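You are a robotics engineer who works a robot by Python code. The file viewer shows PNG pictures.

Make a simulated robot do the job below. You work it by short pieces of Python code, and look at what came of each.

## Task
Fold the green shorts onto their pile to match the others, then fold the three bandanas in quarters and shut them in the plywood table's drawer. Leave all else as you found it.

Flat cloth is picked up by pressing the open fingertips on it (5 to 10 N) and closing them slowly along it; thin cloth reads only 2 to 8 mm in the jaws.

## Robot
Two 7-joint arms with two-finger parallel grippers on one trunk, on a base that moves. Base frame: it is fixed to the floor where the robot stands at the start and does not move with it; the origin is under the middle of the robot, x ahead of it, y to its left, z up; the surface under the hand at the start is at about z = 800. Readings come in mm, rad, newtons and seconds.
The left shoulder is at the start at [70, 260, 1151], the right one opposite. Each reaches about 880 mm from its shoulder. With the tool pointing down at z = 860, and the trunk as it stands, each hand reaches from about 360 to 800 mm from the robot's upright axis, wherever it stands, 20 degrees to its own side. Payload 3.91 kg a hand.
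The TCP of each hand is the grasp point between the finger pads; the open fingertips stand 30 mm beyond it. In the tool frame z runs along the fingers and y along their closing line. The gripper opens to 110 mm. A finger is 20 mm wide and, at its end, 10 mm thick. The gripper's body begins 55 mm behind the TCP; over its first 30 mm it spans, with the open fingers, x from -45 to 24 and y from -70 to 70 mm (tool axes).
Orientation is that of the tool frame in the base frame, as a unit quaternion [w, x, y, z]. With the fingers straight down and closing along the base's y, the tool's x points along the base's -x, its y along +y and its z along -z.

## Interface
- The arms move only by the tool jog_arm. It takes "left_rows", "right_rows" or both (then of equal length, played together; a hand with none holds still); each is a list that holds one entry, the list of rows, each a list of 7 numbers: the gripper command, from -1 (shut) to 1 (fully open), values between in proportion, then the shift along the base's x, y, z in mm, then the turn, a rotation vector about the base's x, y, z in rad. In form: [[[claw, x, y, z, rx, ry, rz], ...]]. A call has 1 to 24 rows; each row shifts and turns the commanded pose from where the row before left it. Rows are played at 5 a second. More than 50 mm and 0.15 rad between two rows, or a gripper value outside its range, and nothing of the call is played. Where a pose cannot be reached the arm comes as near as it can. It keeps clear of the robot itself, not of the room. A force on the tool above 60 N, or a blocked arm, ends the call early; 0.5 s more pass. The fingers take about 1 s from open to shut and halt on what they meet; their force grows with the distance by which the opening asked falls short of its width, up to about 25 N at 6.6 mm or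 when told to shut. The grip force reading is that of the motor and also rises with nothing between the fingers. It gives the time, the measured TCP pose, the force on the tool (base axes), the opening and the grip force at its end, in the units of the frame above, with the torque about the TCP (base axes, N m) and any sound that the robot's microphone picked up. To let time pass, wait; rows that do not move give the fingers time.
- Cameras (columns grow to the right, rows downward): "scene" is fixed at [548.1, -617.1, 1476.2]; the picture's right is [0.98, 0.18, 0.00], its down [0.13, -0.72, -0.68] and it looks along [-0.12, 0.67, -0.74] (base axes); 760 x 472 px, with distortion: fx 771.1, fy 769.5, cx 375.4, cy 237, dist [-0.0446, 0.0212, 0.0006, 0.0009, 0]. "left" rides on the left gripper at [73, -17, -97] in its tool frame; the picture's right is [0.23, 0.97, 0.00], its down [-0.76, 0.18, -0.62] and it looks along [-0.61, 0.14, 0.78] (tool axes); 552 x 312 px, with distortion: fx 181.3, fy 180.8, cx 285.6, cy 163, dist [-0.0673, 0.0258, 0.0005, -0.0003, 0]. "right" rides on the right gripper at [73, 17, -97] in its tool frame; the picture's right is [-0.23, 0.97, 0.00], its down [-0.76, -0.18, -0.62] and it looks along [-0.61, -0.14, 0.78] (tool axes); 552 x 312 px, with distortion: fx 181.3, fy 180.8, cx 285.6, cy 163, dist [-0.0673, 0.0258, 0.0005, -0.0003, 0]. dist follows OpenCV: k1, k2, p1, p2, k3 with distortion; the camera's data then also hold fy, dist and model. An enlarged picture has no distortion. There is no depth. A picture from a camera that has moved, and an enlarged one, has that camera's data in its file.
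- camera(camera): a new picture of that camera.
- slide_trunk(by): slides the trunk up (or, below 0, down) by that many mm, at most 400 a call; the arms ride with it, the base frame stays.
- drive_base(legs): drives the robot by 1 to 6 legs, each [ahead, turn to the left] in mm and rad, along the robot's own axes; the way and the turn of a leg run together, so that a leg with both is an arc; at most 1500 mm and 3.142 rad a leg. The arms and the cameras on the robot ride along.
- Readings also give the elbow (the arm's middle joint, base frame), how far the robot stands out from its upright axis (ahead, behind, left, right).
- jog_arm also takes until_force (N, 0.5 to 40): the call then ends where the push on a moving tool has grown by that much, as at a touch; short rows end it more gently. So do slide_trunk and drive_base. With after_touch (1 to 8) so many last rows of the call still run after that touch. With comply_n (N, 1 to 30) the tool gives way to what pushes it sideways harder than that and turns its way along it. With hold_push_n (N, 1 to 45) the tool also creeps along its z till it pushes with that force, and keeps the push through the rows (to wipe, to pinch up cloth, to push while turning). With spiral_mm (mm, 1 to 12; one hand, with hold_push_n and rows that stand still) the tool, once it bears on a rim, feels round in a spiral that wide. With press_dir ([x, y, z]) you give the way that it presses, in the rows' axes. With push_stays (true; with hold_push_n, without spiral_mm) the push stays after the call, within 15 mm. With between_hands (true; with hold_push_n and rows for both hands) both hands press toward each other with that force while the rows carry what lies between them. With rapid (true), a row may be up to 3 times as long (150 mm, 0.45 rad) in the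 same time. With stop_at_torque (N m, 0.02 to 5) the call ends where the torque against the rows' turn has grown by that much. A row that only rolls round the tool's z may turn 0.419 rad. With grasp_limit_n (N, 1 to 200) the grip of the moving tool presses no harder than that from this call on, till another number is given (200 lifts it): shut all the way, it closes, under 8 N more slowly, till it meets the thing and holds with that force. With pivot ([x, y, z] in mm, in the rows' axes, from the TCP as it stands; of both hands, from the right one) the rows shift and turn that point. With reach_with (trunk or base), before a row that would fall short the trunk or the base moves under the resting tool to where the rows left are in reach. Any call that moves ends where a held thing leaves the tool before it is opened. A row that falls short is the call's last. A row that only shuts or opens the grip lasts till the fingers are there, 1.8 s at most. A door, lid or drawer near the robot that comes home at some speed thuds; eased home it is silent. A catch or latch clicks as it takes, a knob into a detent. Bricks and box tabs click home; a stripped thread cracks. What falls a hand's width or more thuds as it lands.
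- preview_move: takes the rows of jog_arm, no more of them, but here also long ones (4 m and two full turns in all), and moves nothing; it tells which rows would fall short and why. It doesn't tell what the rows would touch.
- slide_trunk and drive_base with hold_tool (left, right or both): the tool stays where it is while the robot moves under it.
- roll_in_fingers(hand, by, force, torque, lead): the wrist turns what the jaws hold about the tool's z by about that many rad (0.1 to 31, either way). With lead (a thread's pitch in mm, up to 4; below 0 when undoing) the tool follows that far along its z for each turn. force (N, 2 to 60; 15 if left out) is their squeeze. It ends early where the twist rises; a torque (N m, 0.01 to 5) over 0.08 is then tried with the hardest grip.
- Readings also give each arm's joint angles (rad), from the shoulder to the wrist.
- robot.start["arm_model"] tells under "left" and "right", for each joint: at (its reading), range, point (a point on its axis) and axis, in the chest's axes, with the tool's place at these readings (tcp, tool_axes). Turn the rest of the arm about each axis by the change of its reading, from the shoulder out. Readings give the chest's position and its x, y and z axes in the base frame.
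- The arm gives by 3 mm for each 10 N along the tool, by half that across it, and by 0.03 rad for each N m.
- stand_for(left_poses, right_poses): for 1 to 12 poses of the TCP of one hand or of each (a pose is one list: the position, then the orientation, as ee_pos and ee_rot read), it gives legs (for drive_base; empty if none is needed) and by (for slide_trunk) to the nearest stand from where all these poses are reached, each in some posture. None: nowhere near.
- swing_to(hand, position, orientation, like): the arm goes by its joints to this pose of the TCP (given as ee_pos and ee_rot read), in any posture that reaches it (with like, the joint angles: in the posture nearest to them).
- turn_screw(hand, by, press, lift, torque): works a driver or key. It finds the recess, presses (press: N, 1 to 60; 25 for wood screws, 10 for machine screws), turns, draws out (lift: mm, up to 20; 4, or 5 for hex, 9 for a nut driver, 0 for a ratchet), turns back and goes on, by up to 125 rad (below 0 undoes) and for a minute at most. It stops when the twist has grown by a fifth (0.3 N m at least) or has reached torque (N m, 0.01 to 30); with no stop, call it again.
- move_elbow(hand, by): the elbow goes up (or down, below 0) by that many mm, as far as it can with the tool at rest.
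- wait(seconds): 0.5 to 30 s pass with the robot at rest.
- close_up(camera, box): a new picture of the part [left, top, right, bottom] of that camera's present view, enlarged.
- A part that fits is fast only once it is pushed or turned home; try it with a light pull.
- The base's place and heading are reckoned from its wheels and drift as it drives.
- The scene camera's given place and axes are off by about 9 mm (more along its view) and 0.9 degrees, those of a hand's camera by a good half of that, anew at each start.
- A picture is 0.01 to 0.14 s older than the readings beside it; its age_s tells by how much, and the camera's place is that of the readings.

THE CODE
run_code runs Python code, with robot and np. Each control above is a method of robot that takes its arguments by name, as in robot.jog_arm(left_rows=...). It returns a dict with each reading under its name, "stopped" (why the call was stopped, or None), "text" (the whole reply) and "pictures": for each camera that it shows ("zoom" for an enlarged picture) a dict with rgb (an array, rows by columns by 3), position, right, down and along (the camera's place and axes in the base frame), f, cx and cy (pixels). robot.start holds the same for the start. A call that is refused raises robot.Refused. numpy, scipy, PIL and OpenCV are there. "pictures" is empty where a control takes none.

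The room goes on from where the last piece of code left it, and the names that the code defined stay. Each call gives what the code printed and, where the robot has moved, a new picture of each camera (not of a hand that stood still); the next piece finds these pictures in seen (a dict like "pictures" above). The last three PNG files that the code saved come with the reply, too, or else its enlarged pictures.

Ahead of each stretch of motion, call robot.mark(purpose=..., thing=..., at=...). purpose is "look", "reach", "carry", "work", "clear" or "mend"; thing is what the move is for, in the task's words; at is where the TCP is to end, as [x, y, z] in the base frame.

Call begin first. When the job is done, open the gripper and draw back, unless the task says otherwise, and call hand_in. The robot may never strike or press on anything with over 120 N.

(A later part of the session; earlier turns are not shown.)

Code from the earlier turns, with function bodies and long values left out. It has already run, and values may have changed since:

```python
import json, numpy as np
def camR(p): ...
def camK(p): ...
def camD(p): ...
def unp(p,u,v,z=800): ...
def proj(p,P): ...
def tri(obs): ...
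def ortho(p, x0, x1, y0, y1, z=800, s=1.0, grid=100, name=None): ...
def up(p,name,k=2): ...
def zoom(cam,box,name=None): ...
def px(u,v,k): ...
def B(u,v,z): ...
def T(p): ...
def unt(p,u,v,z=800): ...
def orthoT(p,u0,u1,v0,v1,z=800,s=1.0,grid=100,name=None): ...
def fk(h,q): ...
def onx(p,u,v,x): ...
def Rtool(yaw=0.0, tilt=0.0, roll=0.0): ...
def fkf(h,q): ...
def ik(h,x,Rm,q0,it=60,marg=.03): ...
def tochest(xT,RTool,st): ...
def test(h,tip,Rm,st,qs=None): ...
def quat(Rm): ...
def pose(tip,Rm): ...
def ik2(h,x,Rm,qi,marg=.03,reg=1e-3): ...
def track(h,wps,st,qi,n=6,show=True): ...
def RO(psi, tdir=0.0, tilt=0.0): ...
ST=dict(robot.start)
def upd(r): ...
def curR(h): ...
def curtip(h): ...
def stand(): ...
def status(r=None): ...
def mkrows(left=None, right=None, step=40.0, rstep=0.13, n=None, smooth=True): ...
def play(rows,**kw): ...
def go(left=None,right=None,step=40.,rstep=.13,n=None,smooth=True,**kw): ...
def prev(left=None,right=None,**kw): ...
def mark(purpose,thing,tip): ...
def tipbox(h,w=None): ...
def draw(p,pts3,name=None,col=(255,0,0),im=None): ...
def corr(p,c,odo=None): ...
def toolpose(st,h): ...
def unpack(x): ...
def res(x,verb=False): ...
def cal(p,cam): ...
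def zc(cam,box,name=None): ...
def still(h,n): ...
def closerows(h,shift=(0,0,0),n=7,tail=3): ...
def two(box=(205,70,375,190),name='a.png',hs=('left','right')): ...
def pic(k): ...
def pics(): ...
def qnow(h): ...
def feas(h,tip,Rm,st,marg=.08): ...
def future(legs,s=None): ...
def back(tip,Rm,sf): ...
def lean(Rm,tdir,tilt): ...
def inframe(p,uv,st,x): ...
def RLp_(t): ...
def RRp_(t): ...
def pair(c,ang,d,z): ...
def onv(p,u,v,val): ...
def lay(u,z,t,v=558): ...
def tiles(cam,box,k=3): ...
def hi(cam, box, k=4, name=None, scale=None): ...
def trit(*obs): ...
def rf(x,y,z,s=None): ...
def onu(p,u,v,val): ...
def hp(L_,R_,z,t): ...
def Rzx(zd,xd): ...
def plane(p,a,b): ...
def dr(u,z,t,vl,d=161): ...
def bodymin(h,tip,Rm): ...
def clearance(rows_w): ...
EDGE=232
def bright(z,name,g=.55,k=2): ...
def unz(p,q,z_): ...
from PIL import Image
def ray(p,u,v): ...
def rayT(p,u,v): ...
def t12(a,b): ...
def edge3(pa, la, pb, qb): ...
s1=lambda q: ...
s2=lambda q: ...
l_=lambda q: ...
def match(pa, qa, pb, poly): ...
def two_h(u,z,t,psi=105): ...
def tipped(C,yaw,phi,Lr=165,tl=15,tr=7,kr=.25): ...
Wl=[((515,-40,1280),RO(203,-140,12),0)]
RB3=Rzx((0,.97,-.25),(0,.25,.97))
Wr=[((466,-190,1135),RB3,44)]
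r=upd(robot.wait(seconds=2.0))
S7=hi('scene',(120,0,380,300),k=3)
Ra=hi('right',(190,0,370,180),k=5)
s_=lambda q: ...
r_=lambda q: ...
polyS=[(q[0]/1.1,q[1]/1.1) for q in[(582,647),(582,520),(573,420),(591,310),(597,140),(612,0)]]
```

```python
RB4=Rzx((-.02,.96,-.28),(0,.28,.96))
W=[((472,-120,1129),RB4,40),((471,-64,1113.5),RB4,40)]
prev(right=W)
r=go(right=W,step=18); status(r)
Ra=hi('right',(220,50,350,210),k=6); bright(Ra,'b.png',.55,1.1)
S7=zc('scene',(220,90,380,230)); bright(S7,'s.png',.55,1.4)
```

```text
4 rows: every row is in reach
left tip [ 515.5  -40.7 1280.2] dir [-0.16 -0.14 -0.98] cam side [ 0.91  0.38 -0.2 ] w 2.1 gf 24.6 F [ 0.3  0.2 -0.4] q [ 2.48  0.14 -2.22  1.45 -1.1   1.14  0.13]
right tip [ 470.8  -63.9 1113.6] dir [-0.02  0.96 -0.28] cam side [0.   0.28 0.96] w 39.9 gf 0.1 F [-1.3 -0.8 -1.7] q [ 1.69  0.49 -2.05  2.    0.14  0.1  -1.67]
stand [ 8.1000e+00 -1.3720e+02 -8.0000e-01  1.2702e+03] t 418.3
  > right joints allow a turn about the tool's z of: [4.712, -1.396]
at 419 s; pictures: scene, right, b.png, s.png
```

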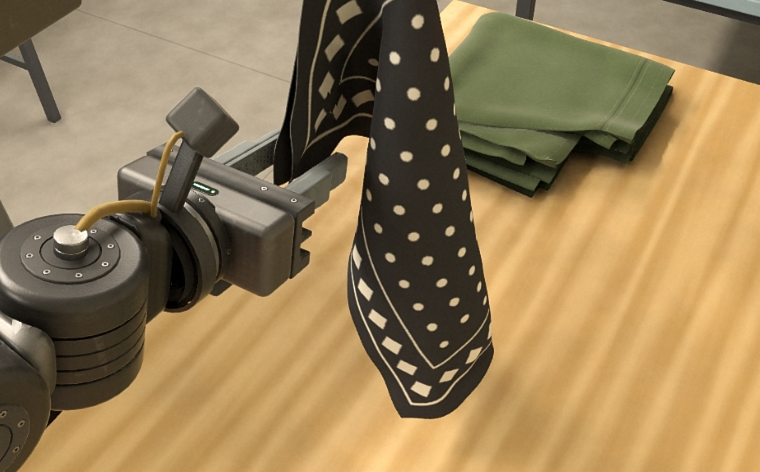

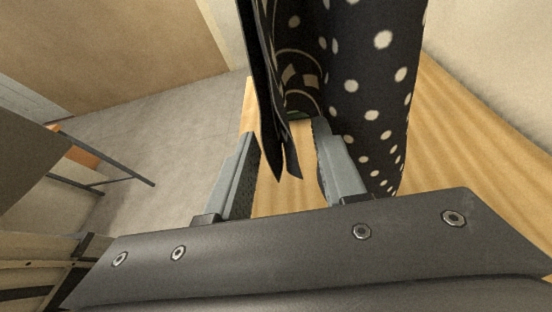

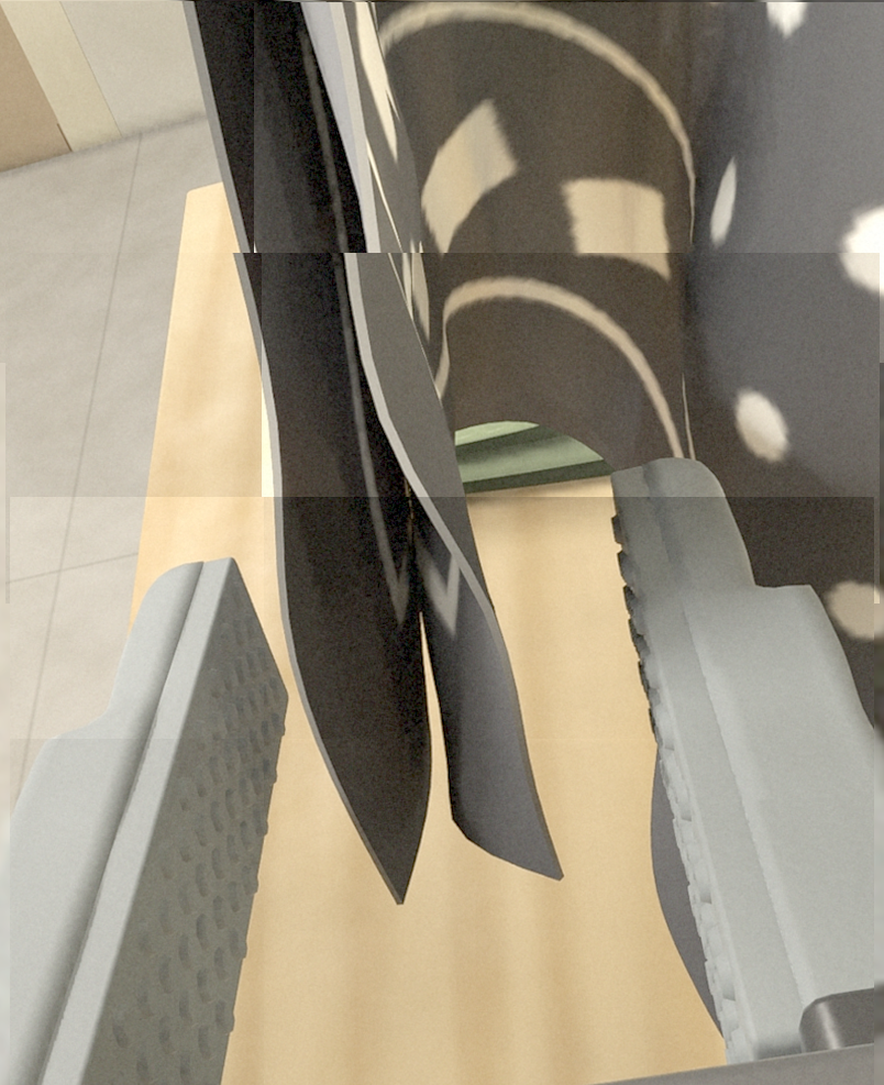

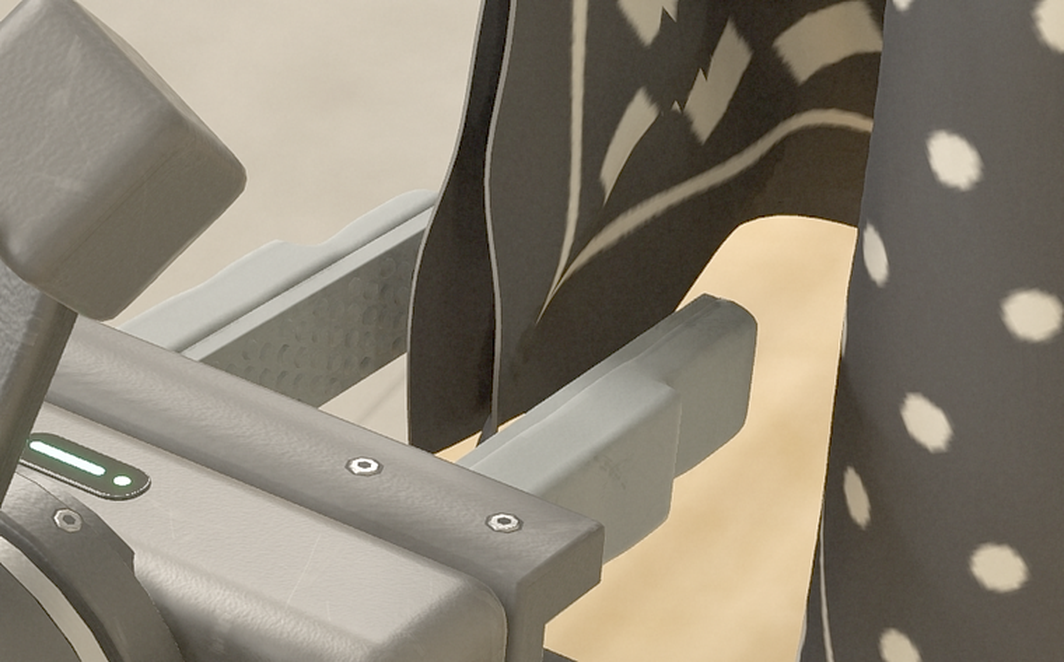

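```python
r=play({'right':closerows('right',(0,1,5),n=4,tail=3)}); status(r)
Ra=hi('right',(220,50,350,210),k=6); bright(Ra,'b.png',.55,1.0)
S7=zc('scene',(220,90,380,230)); bright(S7,'s.png',.55,1.4)
```

```text
left tip [ 515.5  -40.4 1280.2] dir [-0.16 -0.14 -0.98] cam side [ 0.91  0.38 -0.2 ] w 2.1 gf 25.1 F [ 0.4  0.1 -0.4] q [ 2.48  0.14 -2.22  1.45 -1.1   1.14  0.13]
right tip [ 471.3  -63.  1118.6] dir [-0.02  0.96 -0.28] cam side [0.01 0.28 0.96] w 2.3 gf 24.5 F [-1.4 -0.8 -1.7] q [ 1.7   0.49 -2.05  2.    0.13  0.1  -1.66]
stand [ 8.1000e+00 -1.3720e+02 -8.0000e-01  1.2702e+03] t 420.4
  > right joints allow a turn about the tool's z of: [4.712, -1.396]
at 421 s; pictures: scene, right, b.png, s.png
```

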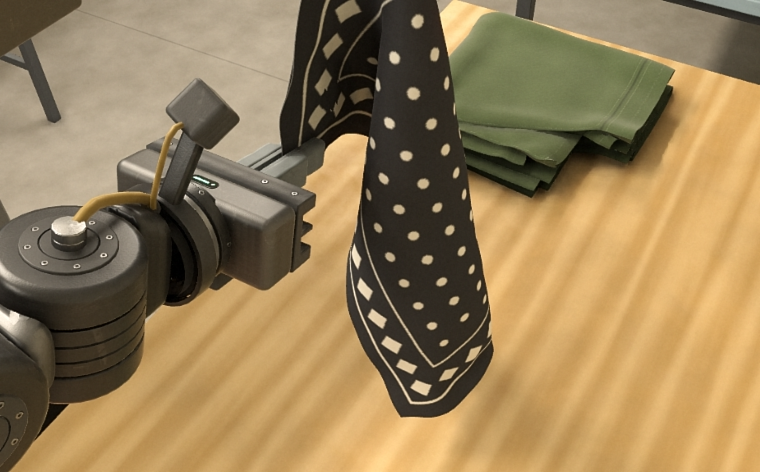

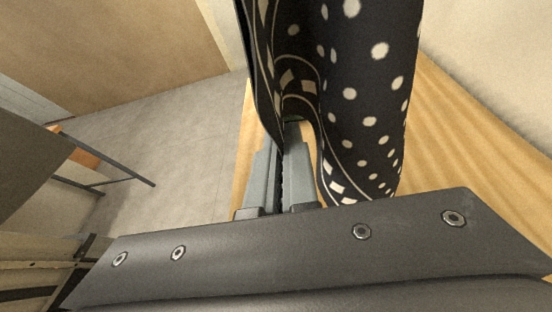

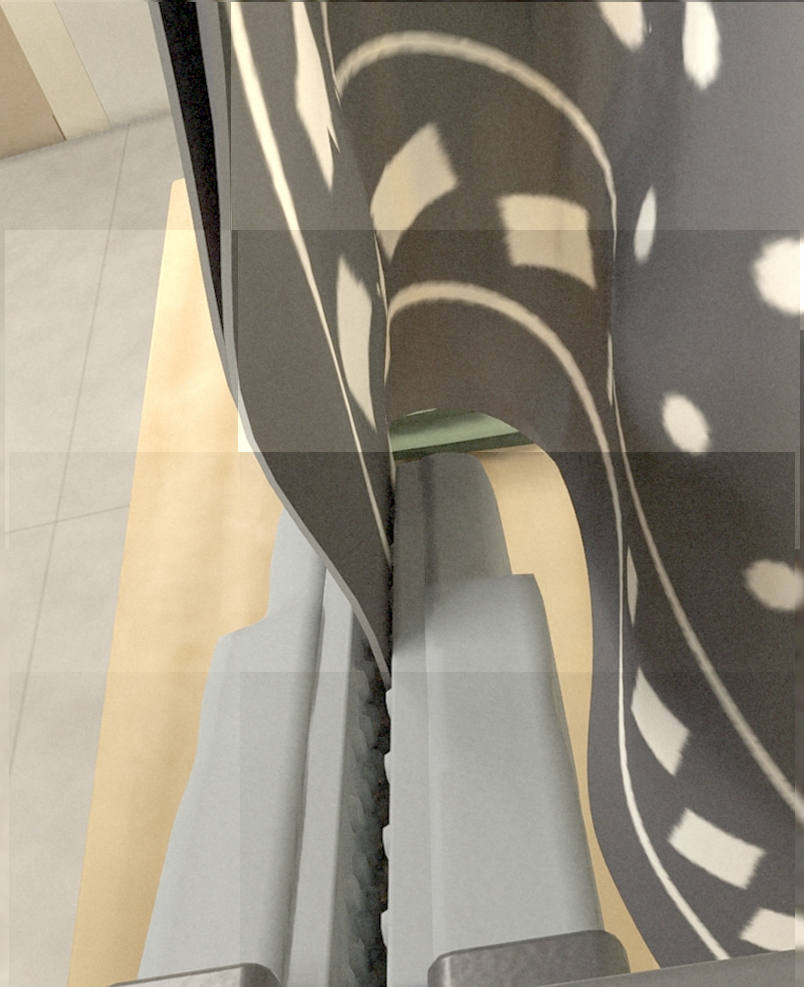

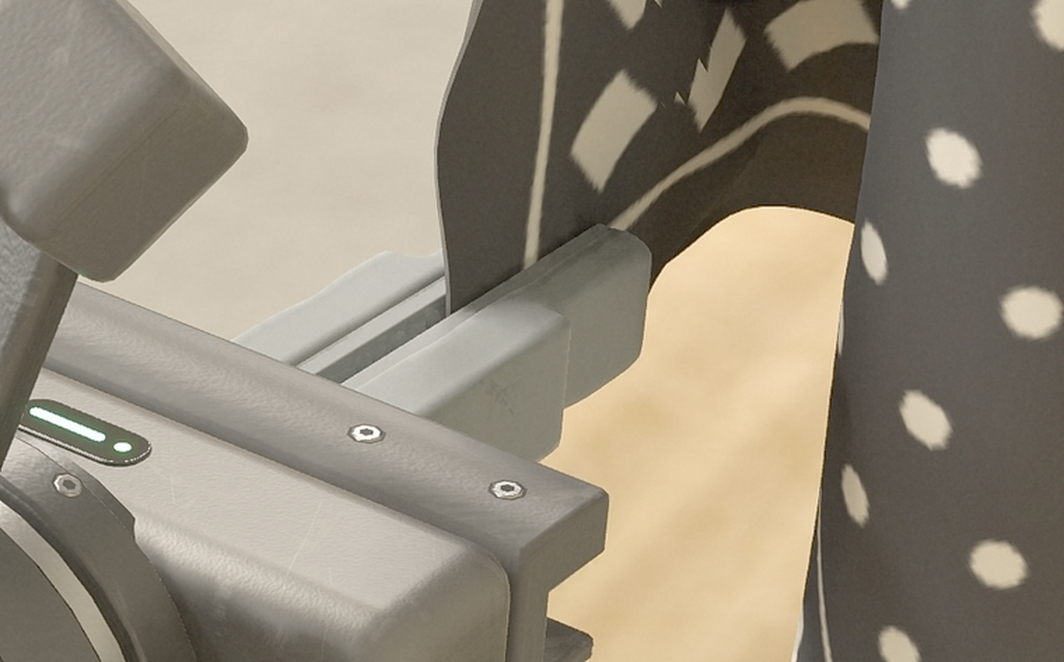

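```python
Wl=[((500,-38,1280),RO(232,-110,16),0),((485,-34,1280),RO(258,-92,24),0),((480,-32,1280),RO(270,-90,30),0)]
Wr=[((474,-115,1150),lean(RO(270),90,55),0),((478,-165,1210),lean(RO(270),90,28),0),((480,-184,1277),RO(270,90,2),0)]
for a,b in zip(Wl,Wr): print(np.linalg.norm(np.array(a[0])-np.array(b[0])).round())
prev(left=Wl,right=Wr)
mark('work','black bandana',(480,-184,1277))
r=go(left=Wl,right=Wr,step=22,rstep=.125); status(r)
r=upd(robot.wait(seconds=1.0))
P=pics()
Image.fromarray(P['scene']['rgb']).resize((1520,944),Image.LANCZOS).save('s.png')
La=hi('left',(190,0,400,180),k=4); bright(La,'a.png',.6,1.1)
Ra=hi('right',(170,0,380,180),k=4); bright(Ra,'b.png',.6,1.1)
```

```text
153.0
149.0
152.0
12 rows: every row is in reach
left tip [ 479.6  -30.6 1279.9] dir [-0.   -0.5  -0.86] cam side [-0.    0.86 -0.5 ] w 2.1 gf 25.4 F [ 0.1  0.  -0.6] q [ 2.26  0.64 -1.66  1.88 -1.07  0.72  1.59]
right tip [ 479.2 -182.6 1277.2] dir [-0.    0.04 -1.  ] cam side [0.   1.   0.04] w 2.3 gf 24.5 F [-0.4  0.8 -0.1] q [ 2.62  0.02 -2.2   1.63 -0.83  1.01 -1.48]
stand [ 8.1000e+00 -1.3720e+02 -8.0000e-01  1.2698e+03] t 424.3
  > left joints allow a turn about the tool's z of: [4.712, -1.396]
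  > right joints allow a turn about the tool's z of: [4.712, -1.745]
at 425 s; pictures: scene, right, left, s.png, a.png, b.png
```

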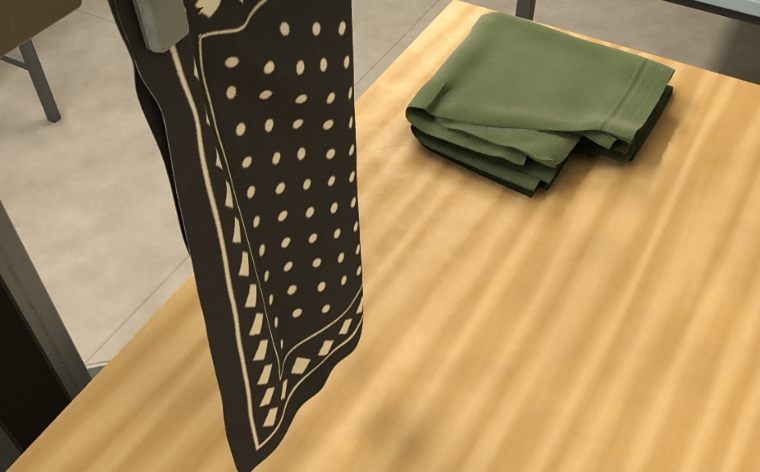

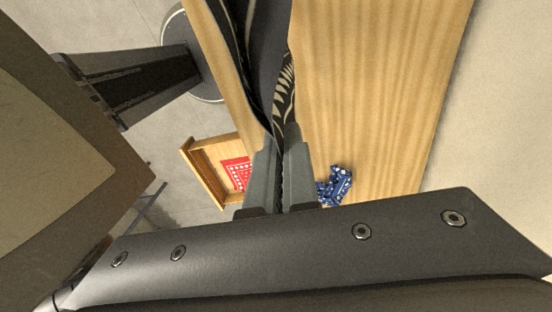

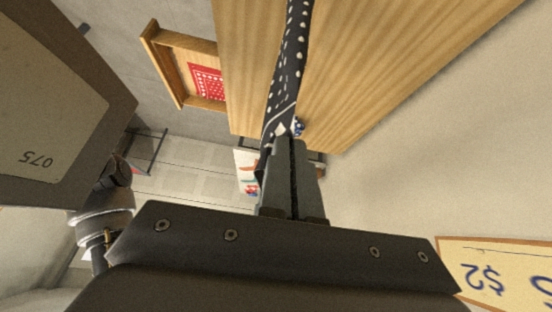

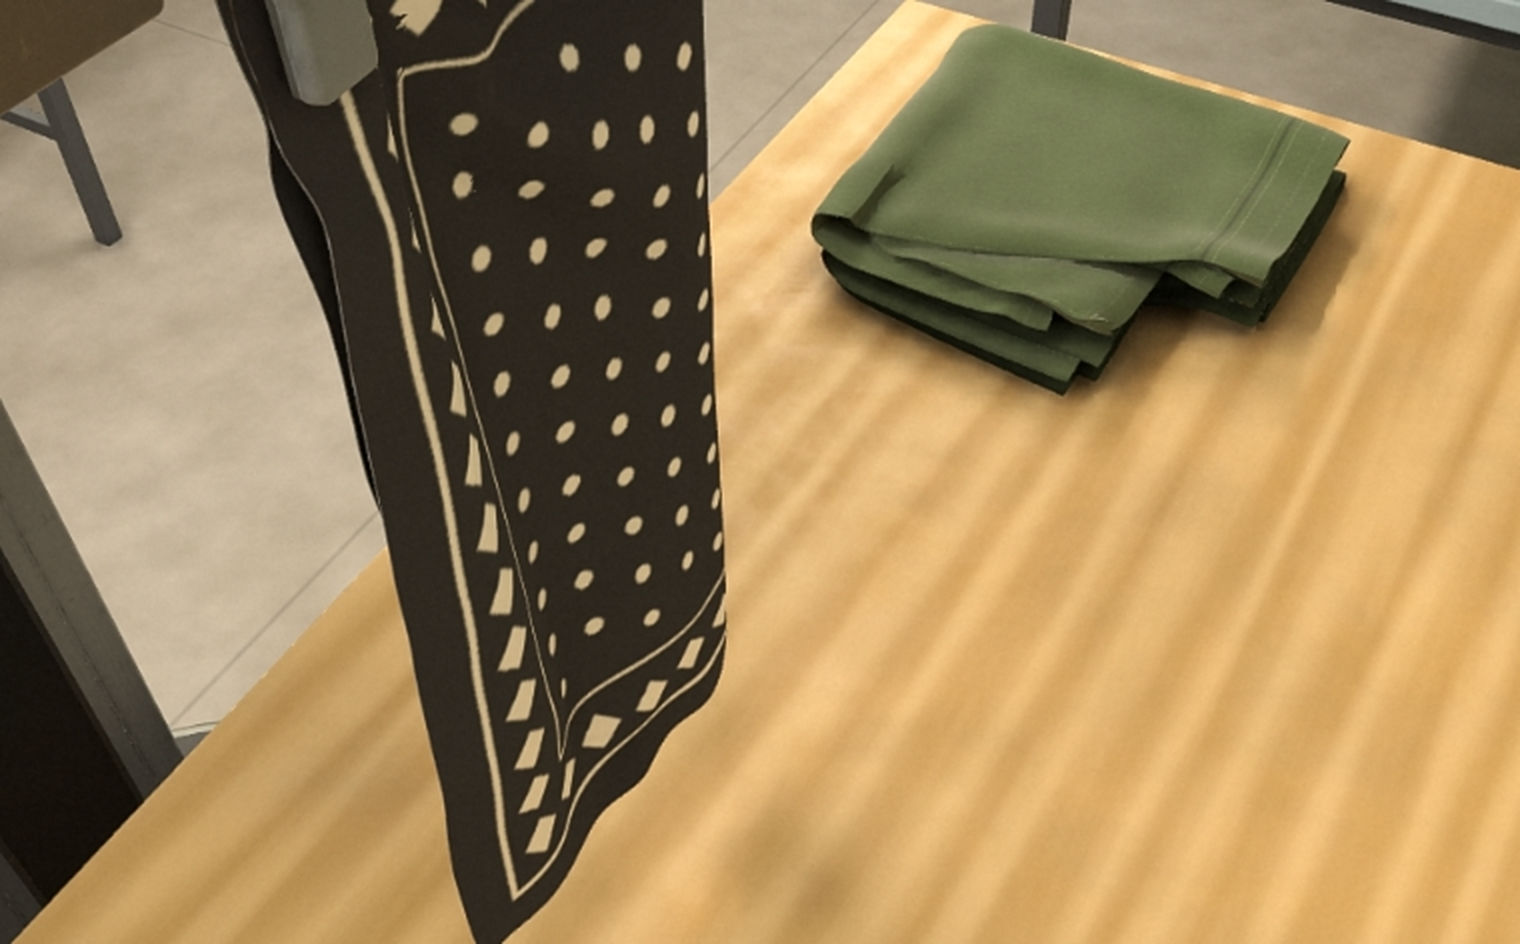

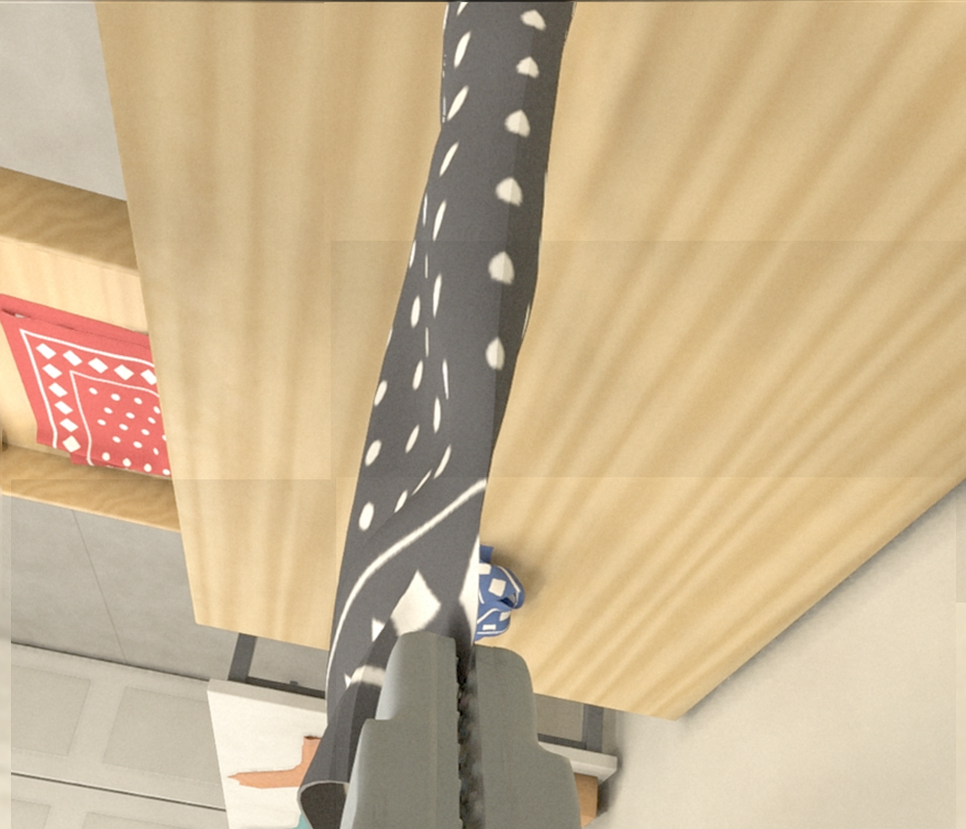

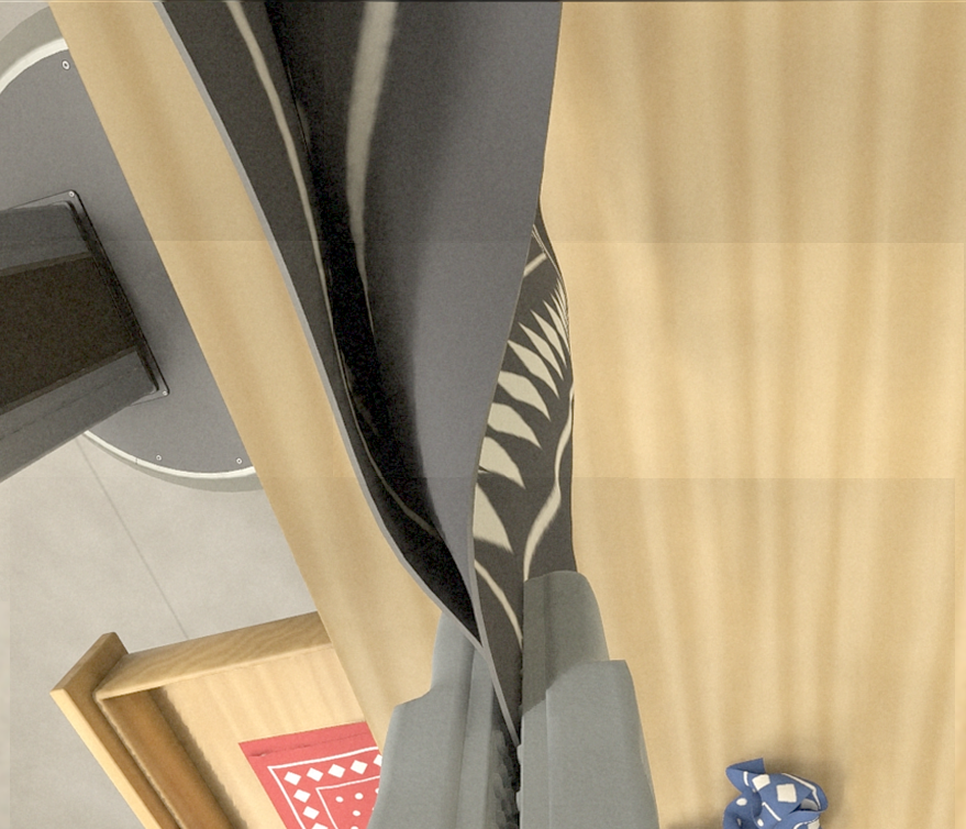

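```python
def dpose(u,z,t,vl,d=160,tl=22,tr=0):
    return ((u,vl,z),lean(RO(270,-90,tl),0,t),0),((u,vl-d,z-2),lean(RO(270,90,tr),0,t),0)
def boxclear(tip,Rm,h,w=0):
    # least distances of hand (fingers, body, camera) from table edge, front panel, near wall
    cy=-17 if h=='left' else 17
    P=[[x,y,z] for x in(-48,-10,26) for y in np.linspace(-70,70,11) for z in(-85,-115,-150)]+[[x,y,z] for x in(-10,10) for y in(-17-w/2,17+w/2) for z in np.linspace(-85,-18,6)]+[[73+a,cy+b,-127+c] for a in(-22,25) for b in(-22,22) for c in(-25,15)]
    P=np.array(tip)+np.array(P,float)@Rm.T
    def dist(lo,hi_): return np.linalg.norm(np.maximum(np.maximum(np.array(lo)-P,P-np.array(hi_)),0),axis=1).min().round()
    return dist((EDGE,-900,765),(900,600,800)),dist((-57,-815,640),(-36,-410,762)),dist((-40,-436,640),(300,-422,733)),dist((-40,-800,640),(-27,-430,733)),dist((-40,-803,640),(300,-789,733))
for hd in(-68,-55):
    sf=future([(0,np.radians(hd))]); print(hd,np.round(sf,2))
    PATH=[(110,1240,4),(25,1100,0),(-12,1055,0),(55,1028,3),(120,965,7),(200,880,10),(150,820,10),(70,735,8),(48,708,8)]
    for h,k in(('left',0),('right',1)):
        track(h,[dpose(*p,-488)[k][:2] for p in PATH],sf,qnow(h))
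for p in PATH[-4:]:
    a,b=dpose(*p,-488); print(p,boxclear(a[0],a[1],'left',22),boxclear(b[0],b[1],'right',22))
```

```text
-68 [ 8.1000e+00 -1.3723e+02 -1.2000e+00  1.2698e+03]
left [ 110 -488 1240] err 71 worst 71 [ 2.39 -0.04 -1.51  1.81 -1.44  0.52  2.97] elbow [325. 215. 278.]
left [  25 -488 1100] err 108 worst 108 [ 1.95 -0.28 -1.52  1.69 -1.44  0.14  2.97] elbow [399. 127. 135.]
left [ -12 -488 1055] err 109 worst 109 [ 1.8  -0.37 -1.54  1.61 -1.44 -0.02  2.97] elbow [402.  94.  77.]
left [  55 -488 1028] err 107 worst 109 [ 1.72 -0.19 -1.59  1.81 -1.44 -0.11  2.97] elbow [432. 159.  53.]
left [ 120 -488  965] err 94 worst 106 [ 1.55 -0.01 -1.69  1.97 -1.44 -0.35  2.97] elbow [448. 224. -12.]
left [ 200 -488  880] err 60 worst 89 [ 1.36  0.16 -1.82  2.05 -1.44 -0.66  2.97] elbow [438. 290. -87.]
left [ 150 -488  820] err 52 worst 59 [ 1.18  0.   -1.85  1.84 -1.44 -0.81  2.97] elbow [ 417.  231. -151.]
left [  70 -488  735] err 14 worst 47 [ 0.94 -0.23 -1.89  1.5  -1.44 -0.99  2.97] elbow [ 357.  146. -221.]
left [  48 -488  708] err 0 worst 11 [ 0.88 -0.29 -1.91  1.38 -1.4  -1.02  2.94] elbow [ 337.  123. -232.]
right [ 110 -648 1238] err 0 worst 0 [ 2.63  0.04 -2.5   1.69 -0.49  0.92 -2.63] elbow [ 278. -256.  317.]
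right [  25 -648 1098] err 0 worst 0 [ 2.43  0.18 -2.54  2.   -0.59  0.51 -2.69] elbow [ 333. -310.  269.]
right [ -12 -648 1053] err 0 worst 0 [ 2.34  0.28 -2.54  2.08 -0.65  0.36 -2.74] elbow [ 352. -347.  238.]
right [  55 -648 1026] err 0 worst 0 [ 2.23  0.17 -2.47  1.96 -0.61  0.33 -2.68] elbow [ 382. -307.  210.]
right [ 120 -648  963] err 0 worst 0 [ 2.04  0.07 -2.45  1.81 -0.55  0.23 -2.65] elbow [ 418. -266.  152.]
right [ 200 -648  878] err 0 worst 0 [ 1.81 -0.1  -2.46  1.51 -0.51  0.21 -2.67] elbow [ 440. -204.   65.]
right [ 150 -648  818] err 0 worst 0 [ 1.7  -0.02 -2.53  1.56 -0.44  0.07 -2.74] elbow [ 448. -234.   25.]
right [  70 -648  733] err 0 worst 0 [ 1.51  0.13 -2.54  1.54 -0.46 -0.06 -2.93] elbow [ 445. -292.  -49.]
right [  48 -648  706] err 4 worst 4 [ 1.45  0.17 -2.54  1.51 -0.45 -0.1  -2.97] elbow [ 440. -305.  -72.]
-55 [ 8.1000e+00 -1.3723e+02 -9.7000e-01  1.2698e+03]
left [ 110 -488 1240] err 35 worst 35 [ 2.34 -0.2  -1.39  1.76 -1.44  0.4   2.97] elbow [328. 154. 257.]
left [  25 -488 1100] err 73 worst 73 [ 1.9  -0.37 -1.42  1.74 -1.44  0.01  2.97] elbow [392.  94. 114.]
left [ -12 -488 1055] err 87 worst 87 [ 1.69 -0.37 -1.45  1.79 -1.44 -0.18  2.97] elbow [408.  94.  46.]
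left [  55 -488 1028] err 68 worst 83 [ 1.72 -0.37 -1.56  1.77 -1.44 -0.17  2.97] elbow [407.  94.  52.]
left [ 120 -488  965] err 57 worst 67 [ 1.6  -0.28 -1.71  1.85 -1.44 -0.34  2.97] elbow [424. 125.   5.]
left [ 200 -488  880] err 26 worst 53 [ 1.42 -0.14 -1.87  1.91 -1.44 -0.61  2.97] elbow [435. 180. -64.]
left [ 150 -488  820] err 18 worst 26 [ 1.25 -0.27 -1.94  1.72 -1.44 -0.73  2.97] elbow [ 405.  130. -123.]
left [  70 -488  735] err 0 worst 14 [ 0.89 -0.37 -1.86  1.37 -1.38 -1.02  2.71] elbow [ 329.   95. -223.]
left [  48 -488  708] err 0 worst 0 [ 0.77 -0.37 -1.82  1.25 -1.22 -1.12  2.46] elbow [ 302.   95. -251.]
right [ 110 -648 1238] err 0 worst 0 [ 2.72  0.3  -2.54  1.92 -0.67  0.83 -2.62] elbow [ 245. -353.  324.]
right [  25 -648 1098] err 0 worst 0 [ 2.5   0.51 -2.54  2.22 -0.8   0.4  -2.64] elbow [ 295. -428.  256.]
right [ -12 -648 1053] err 0 worst 0 [ 2.4   0.63 -2.54  2.3  -0.87  0.24 -2.68] elbow [ 303. -467.  217.]
right [  55 -648 1026] err 0 worst 0 [ 2.26  0.51 -2.46  2.19 -0.79  0.19 -2.62] elbow [ 348. -427.  197.]
right [ 120 -648  963] err 0 worst 0 [ 2.05  0.4  -2.43  2.04 -0.7   0.06 -2.61] elbow [ 397. -387.  144.]
right [ 200 -648  878] err 0 worst 0 [ 1.81  0.23 -2.41  1.76 -0.61  0.01 -2.64] elbow [ 438. -326.   65.]
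right [ 150 -648  818] err 0 worst 0 [ 1.69  0.31 -2.48  1.79 -0.53 -0.12 -2.73] elbow [ 436. -357.   21.]
right [  70 -648  733] err 0 worst 0 [ 1.5   0.43 -2.54  1.75 -0.45 -0.24 -2.91] elbow [ 419. -402.  -49.]
right [  48 -648  706] err 2 worst 2 [ 1.43  0.47 -2.54  1.71 -0.42 -0.27 -2.97] elbow [ 409. -415.  -72.]
(200, 880, 10) (np.float64(98.0), np.float64(233.0), np.float64(159.0), np.float64(250.0), np.float64(340.0)) (np.float64(101.0), np.float64(242.0), np.float64(256.0), np.float64(252.0), np.float64(205.0))
(150, 820, 10) (np.float64(68.0), np.float64(155.0), np.float64(101.0), np.float64(172.0), np.float64(316.0)) (np.float64(70.0), np.float64(164.0), np.float64(224.0), np.float64(176.0), np.float64(164.0))
(70, 735, 8) (np.float64(103.0), np.float64(42.0), np.float64(38.0), np.float64(63.0), np.float64(299.0)) (np.float64(108.0), np.float64(52.0), np.float64(159.0), np.float64(68.0), np.float64(119.0))
(48, 708, 8) (np.float64(124.0), np.float64(7.0), np.float64(27.0), np.float64(34.0), np.float64(295.0)) (np.float64(127.0), np.float64(19.0), np.float64(141.0), np.float64(43.0), np.float64(104.0))
at 425 s; pictures: none, as the robot has not moved
```

```python
def vpose(v,z,t,ul=168,d=160,tl=25,tr=2):
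    return ((ul,v,z),lean(RO(180,180,tl),-90,t),0),((ul-d,v,z-2),lean(RO(180,0,tr),-90,t),0)
PATH=[dict(v=-500,z=1240,t=4),dict(v=-480,z=1105,t=0),dict(v=-448,z=1052,t=0),dict(v=-515,z=1028,t=3),dict(v=-580,z=965,t=7),dict(v=-665,z=880,t=10,tl=22),dict(v=-615,z=825,t=12,tl=18),dict(v=-535,z=748,t=15,tl=9),dict(v=-500,z=722,t=18,tl=4)]
for leg in([-110,np.radians(-72)],):
    sf=future([leg]); print(leg,np.round(sf,2))
    for h,k in(('left',0),('right',1)):
        track(h,[vpose(**p)[k][:2] for p in PATH],sf,qnow(h))
for p in PATH[-4:]:
    a,b=vpose(**p); print(p,np.array(boxclear(a[0],a[1],'left',22)),np.array(boxclear(b[0],b[1],'right',22)))
print(ST['stands out'])
```

```text
[-110, np.float64(-1.2566370614359172)] [ -74.3   -75.59   -1.27 1269.8 ]
left [ 168 -500 1240] err 0 worst 0 [ 2.23  0.55 -1.77  1.83 -1.07  0.73  1.22] elbow [341. 432. 203.]
left [ 168 -480 1105] err 0 worst 0 [ 2.    0.59 -1.84  1.99 -0.96  0.48  1.25] elbow [375. 446. 130.]
left [ 168 -448 1052] err 0 worst 0 [ 1.91  0.64 -1.88  2.13 -0.92  0.33  1.28] elbow [377. 461.  97.]
left [ 168 -515 1028] err 0 worst 0 [ 1.84  0.54 -1.91  1.9  -0.89  0.32  1.13] elbow [400. 430.  82.]
left [ 168 -580  965] err 0 worst 0 [ 1.71  0.44 -1.97  1.64 -0.8   0.28  0.95] elbow [423. 394.  39.]
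left [ 168 -665  880] err 0 worst 0 [ 1.56  0.21 -2.07  1.16 -0.7   0.35  0.77] elbow [445. 312. -20.]
left [ 168 -615  825] err 0 worst 0 [ 1.49  0.28 -2.1   1.38 -0.65  0.08  0.81] elbow [438. 339. -47.]
left [ 168 -535  748] err 0 worst 0 [ 1.37  0.3  -2.18  1.61 -0.61 -0.34  0.9 ] elbow [428. 347. -93.]
left [ 168 -500  722] err 0 worst 0 [ 1.3   0.28 -2.23  1.69 -0.62 -0.56  0.95] elbow [ 422.  341. -116.]
right [   8 -500 1238] err 0 worst 0 [ 2.6   0.1  -2.06  1.91 -0.87  0.77 -0.99] elbow [ 279. -272.  317.]
right [   8 -480 1103] err 0 worst 0 [ 2.34  0.07 -2.1   2.08 -0.78  0.44 -0.84] elbow [ 354. -258.  252.]
right [   8 -448 1050] err 0 worst 0 [ 2.24 -0.   -2.1   2.17 -0.75  0.27 -0.73] elbow [ 376. -232.  223.]
right [   8 -515 1026] err 0 worst 0 [ 2.18  0.01 -2.22  2.03 -0.77  0.24 -0.91] elbow [ 391. -241.  201.]
right [   8 -580  963] err 0 worst 0 [ 2.03 -0.01 -2.35  1.85 -0.74  0.13 -1.07] elbow [ 418. -235.  149.]
right [   8 -665  878] err 0 worst 0 [ 1.82 -0.03 -2.5   1.51 -0.66  0.12 -1.28] elbow [ 442. -229.   68.]
right [   8 -615  823] err 0 worst 0 [ 1.72 -0.08 -2.51  1.6  -0.67 -0.09 -1.17] elbow [ 445. -211.   30.]
right [   8 -535  746] err 0 worst 0 [ 1.52 -0.19 -2.53  1.65 -0.74 -0.36 -1.02] elbow [ 437. -173.  -45.]
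right [   8 -500  720] err 0 worst 0 [ 1.42 -0.25 -2.54  1.65 -0.82 -0.49 -0.91] elbow [ 424. -149.  -79.]
{'v': -665, 'z': 880, 't': 10, 'tl': 22} [100. 242. 251. 252. 192.] [231. 133. 253. 159. 195.]
{'v': -615, 'z': 825, 't': 12, 'tl': 18} [ 59. 214. 177. 218. 187.] [187.  80. 179. 104. 188.]
{'v': -535, 'z': 748, 't': 15, 'tl': 9} [ 26. 179.  72. 182. 234.] [142.  33.  71.  33. 235.]
{'v': -500, 'z': 722, 't': 18, 'tl': 4} [ 10. 164.  29. 163. 264.] [133.  16.  29.  24. 263.]
[530.0, 280.0, 530.0, 330.0]
at 425 s; pictures: none, as the robot has not moved
```

```python
mark('carry','black bandana',(168,-500,1240))
r=upd(robot.drive_base(legs=[[-110,float(np.radians(-72))]])); status(r)
a,b=vpose(v=-500,z=1240,t=4)
prev(left=[a],right=[b])
r=go(left=[a],right=[b],step=22,rstep=.08); status(r)
P=pics()
o1=orthoT(P['left'],-120,320,-860,-360,z=668,s=1.8,grid=50,name='a.png'); o2=orthoT(P['right'],-120,320,-860,-360,z=668,s=1.8,grid=50,name='b.png')
Image.fromarray(np.vstack([P['left']['rgb'],P['right']['rgb']])).resize((1104,1248),Image.LANCZOS).save('l.png')
```

```text
left tip [ 169.7 -489.9 1279.7] dir [-0.48 -0.15 -0.86] cam side [ 0.82  0.26 -0.5 ] w 2.1 gf 25.0 F [ 0.2  0.1 -1.2] q [ 2.26  0.64 -1.66  1.88 -1.08  0.72  1.6 ]
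right tip [  24.8 -535.5 1277.2] dir [ 0.03  0.01 -1.  ] cam side [0.95 0.3  0.03] w 2.3 gf 25.1 F [ 0.6  0.6 -0.2] q [ 2.62  0.02 -2.2   1.63 -0.83  1.01 -1.48]
stand [ -74.6  -78.5  -73.2 1269.8] t 429.6
3 rows: every row is in reach
left tip [ 166.3 -500.  1240.3] dir [-0.42 -0.07 -0.9 ] cam side [ 0.91 -0.02 -0.42] w 2.1 gf 24.8 F [ 0.2  0.1 -0.8] q [ 2.23  0.56 -1.75  1.84 -1.09  0.72  1.24]
right tip [   6.6 -500.1 1237.6] dir [ 0.04 -0.07 -1.  ] cam side [1.   0.01 0.04] w 2.3 gf 24.7 F [ 0.8  0.3 -0.4] q [ 2.59  0.11 -2.04  1.91 -0.88  0.76 -1.  ]
stand [ -74.6  -78.5  -73.2 1269.8] t 432.0
  > left joints allow a turn about the tool's z of: [4.538, -1.745]
  > right joints allow a turn about the tool's z of: [4.014, -2.094]
at 433 s; pictures: scene, right, left, a.png, b.png, l.png
```

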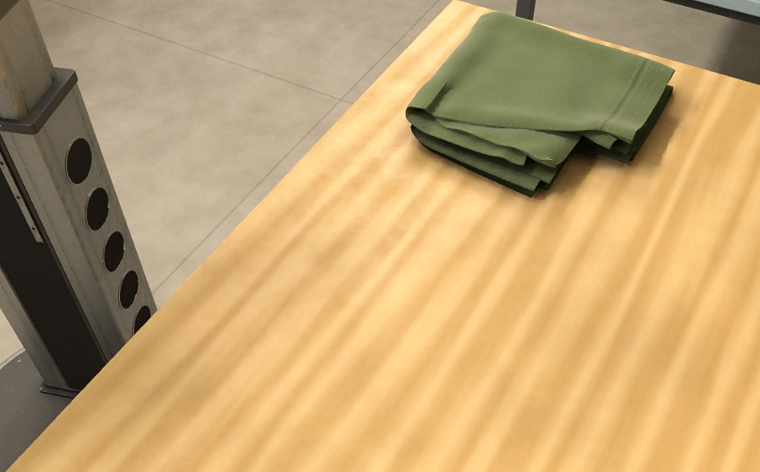

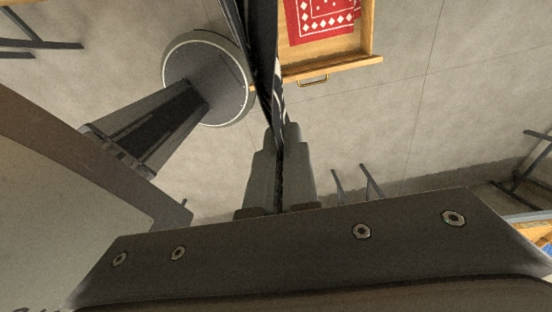

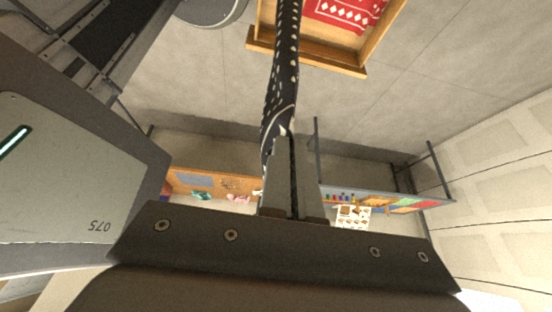

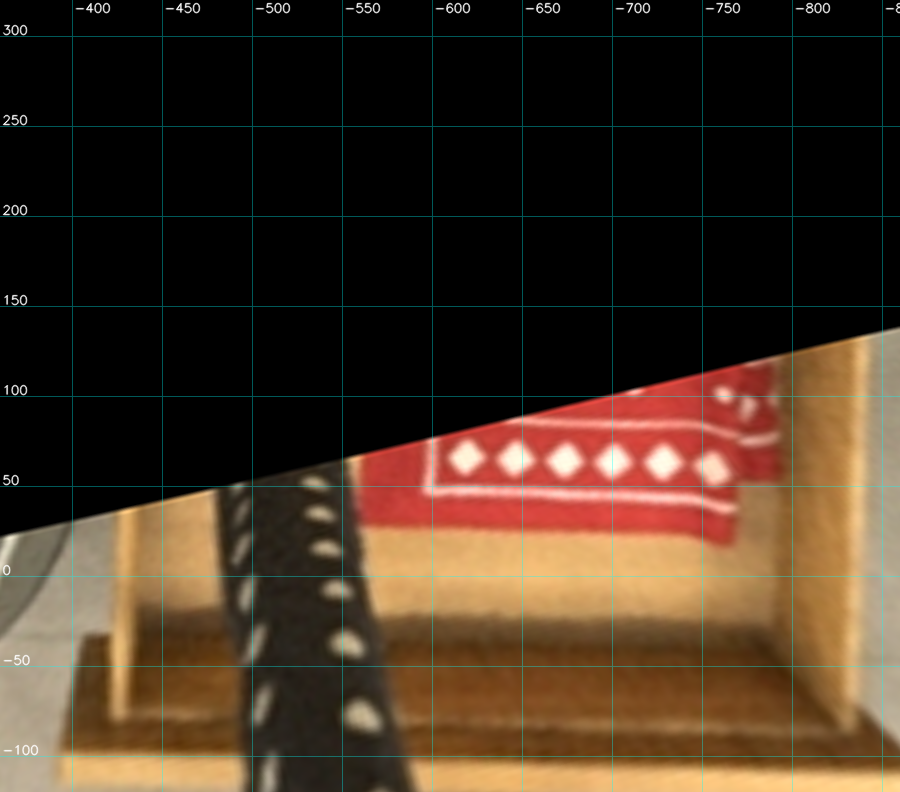

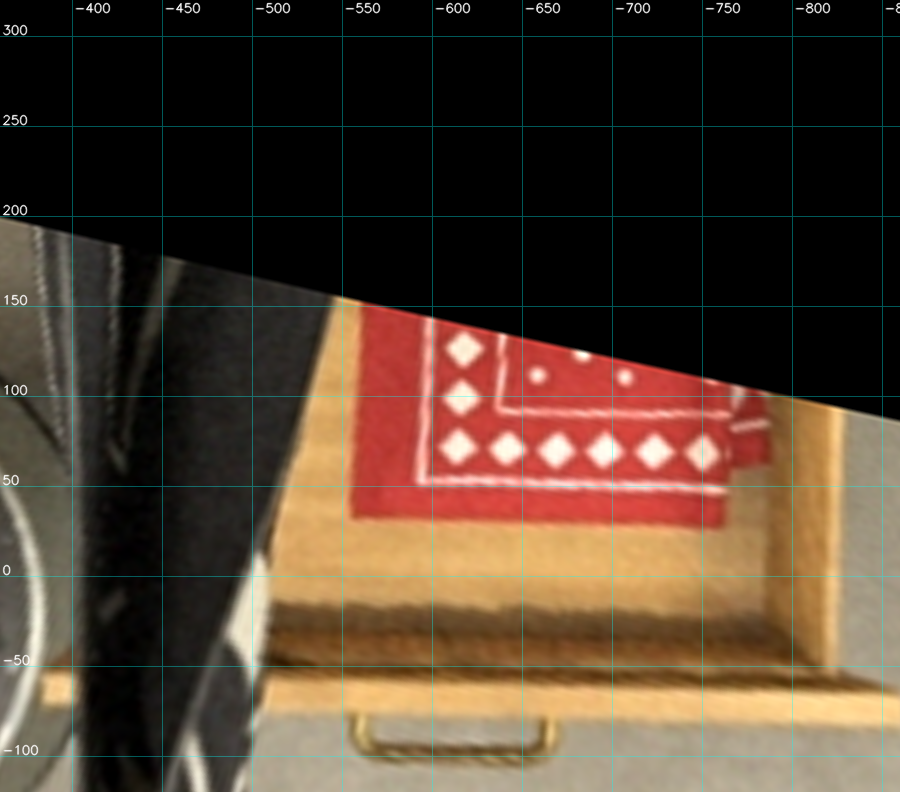

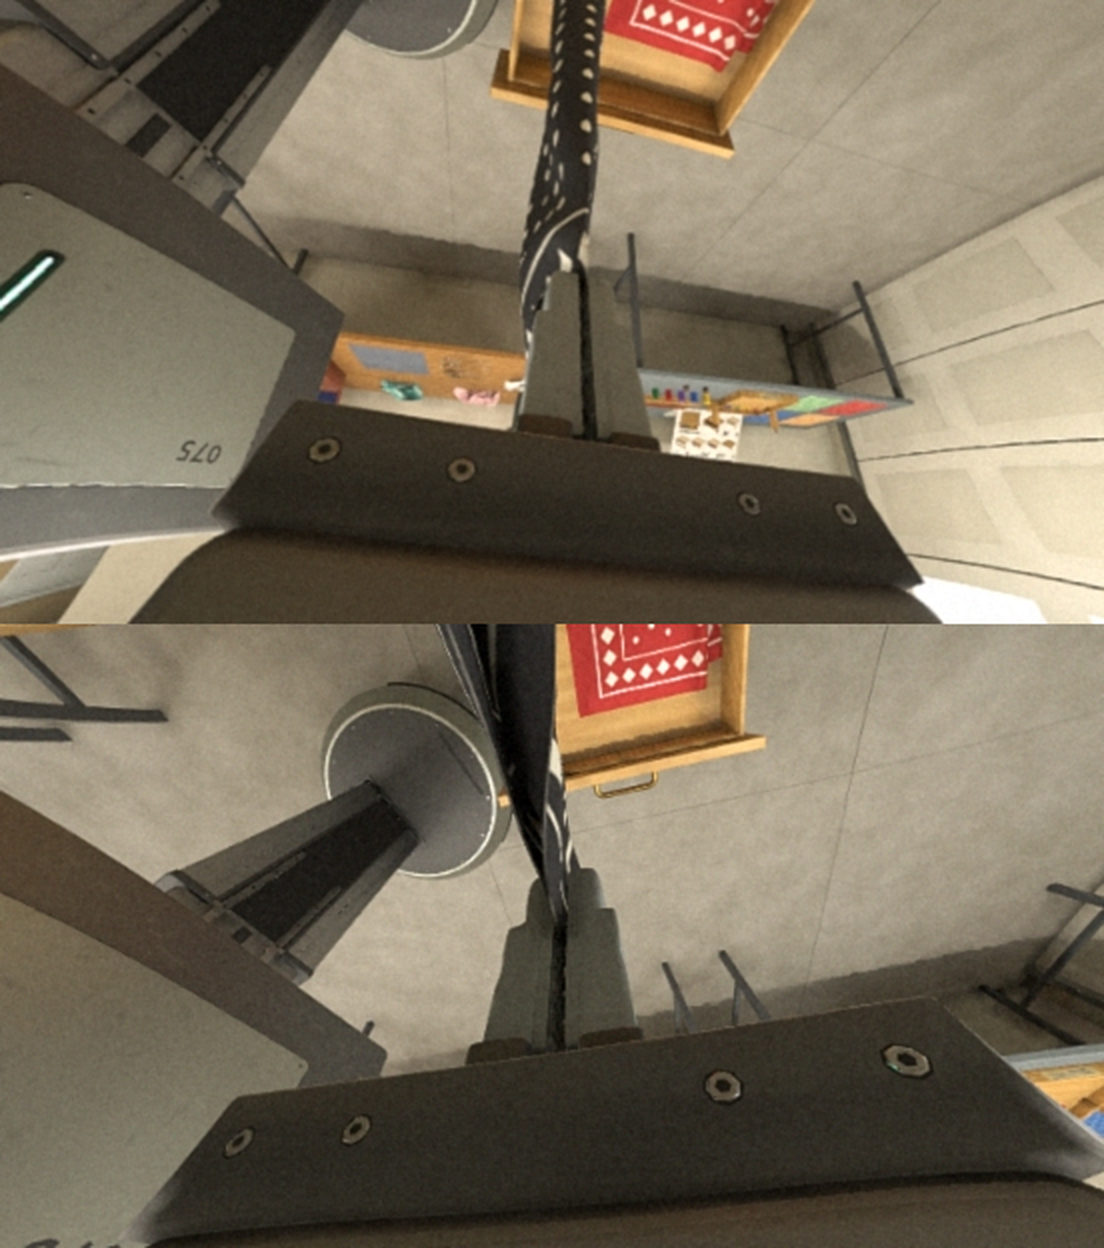

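```python
PATH=[dict(v=-480,z=1105,t=0),dict(v=-452,z=1058,t=0),dict(v=-455,z=1046,t=0),dict(v=-520,z=1022,t=3),dict(v=-582,z=965,t=7),dict(v=-668,z=878,t=10,tl=22)]
Wl=[vpose(**p)[0] for p in PATH]; Wr=[vpose(**p)[1] for p in PATH]
prev(left=Wl,right=Wr)
mark('work','black bandana',(168,-668,878))
r=go(left=Wl,right=Wr,step=24); status(r)
P=pics()
o1=orthoT(P['left'],-120,320,-860,-360,z=670,s=1.8,grid=50,name='a.png'); o2=orthoT(P['right'],-120,320,-860,-360,z=670,s=1.8,grid=50,name='b.png')
Image.fromarray(np.vstack([P['left']['rgb'],P['right']['rgb']])).resize((1104,1248),Image.LANCZOS).save('l.png')
```

```text
12 rows: every row is in reach
left tip [ 168.  -668.5  877.6] dir [-0.38 -0.16 -0.91] cam side [ 0.93 -0.07 -0.37] w 2.1 gf 25.2 F [ 0.1  0.  -1. ] q [ 1.55  0.21 -2.05  1.14 -0.72  0.36  0.75]
right tip [   7.5 -668.7  876.2] dir [ 0.03 -0.17 -0.98] cam side [1.   0.01 0.03] w 2.3 gf 24.9 F [ 0.8  0.3 -0.4] q [ 1.7   0.07 -2.24  1.44 -0.92  0.04 -1.45]
stand [ -74.6  -78.5  -73.2 1268.1] t 437.7
  > left joints allow a turn about the tool's z of: [4.014, -2.793]
  > right joints allow a turn about the tool's z of: [4.712, -1.745]
at 438 s; pictures: scene, right, left, a.png, b.png, l.png
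```

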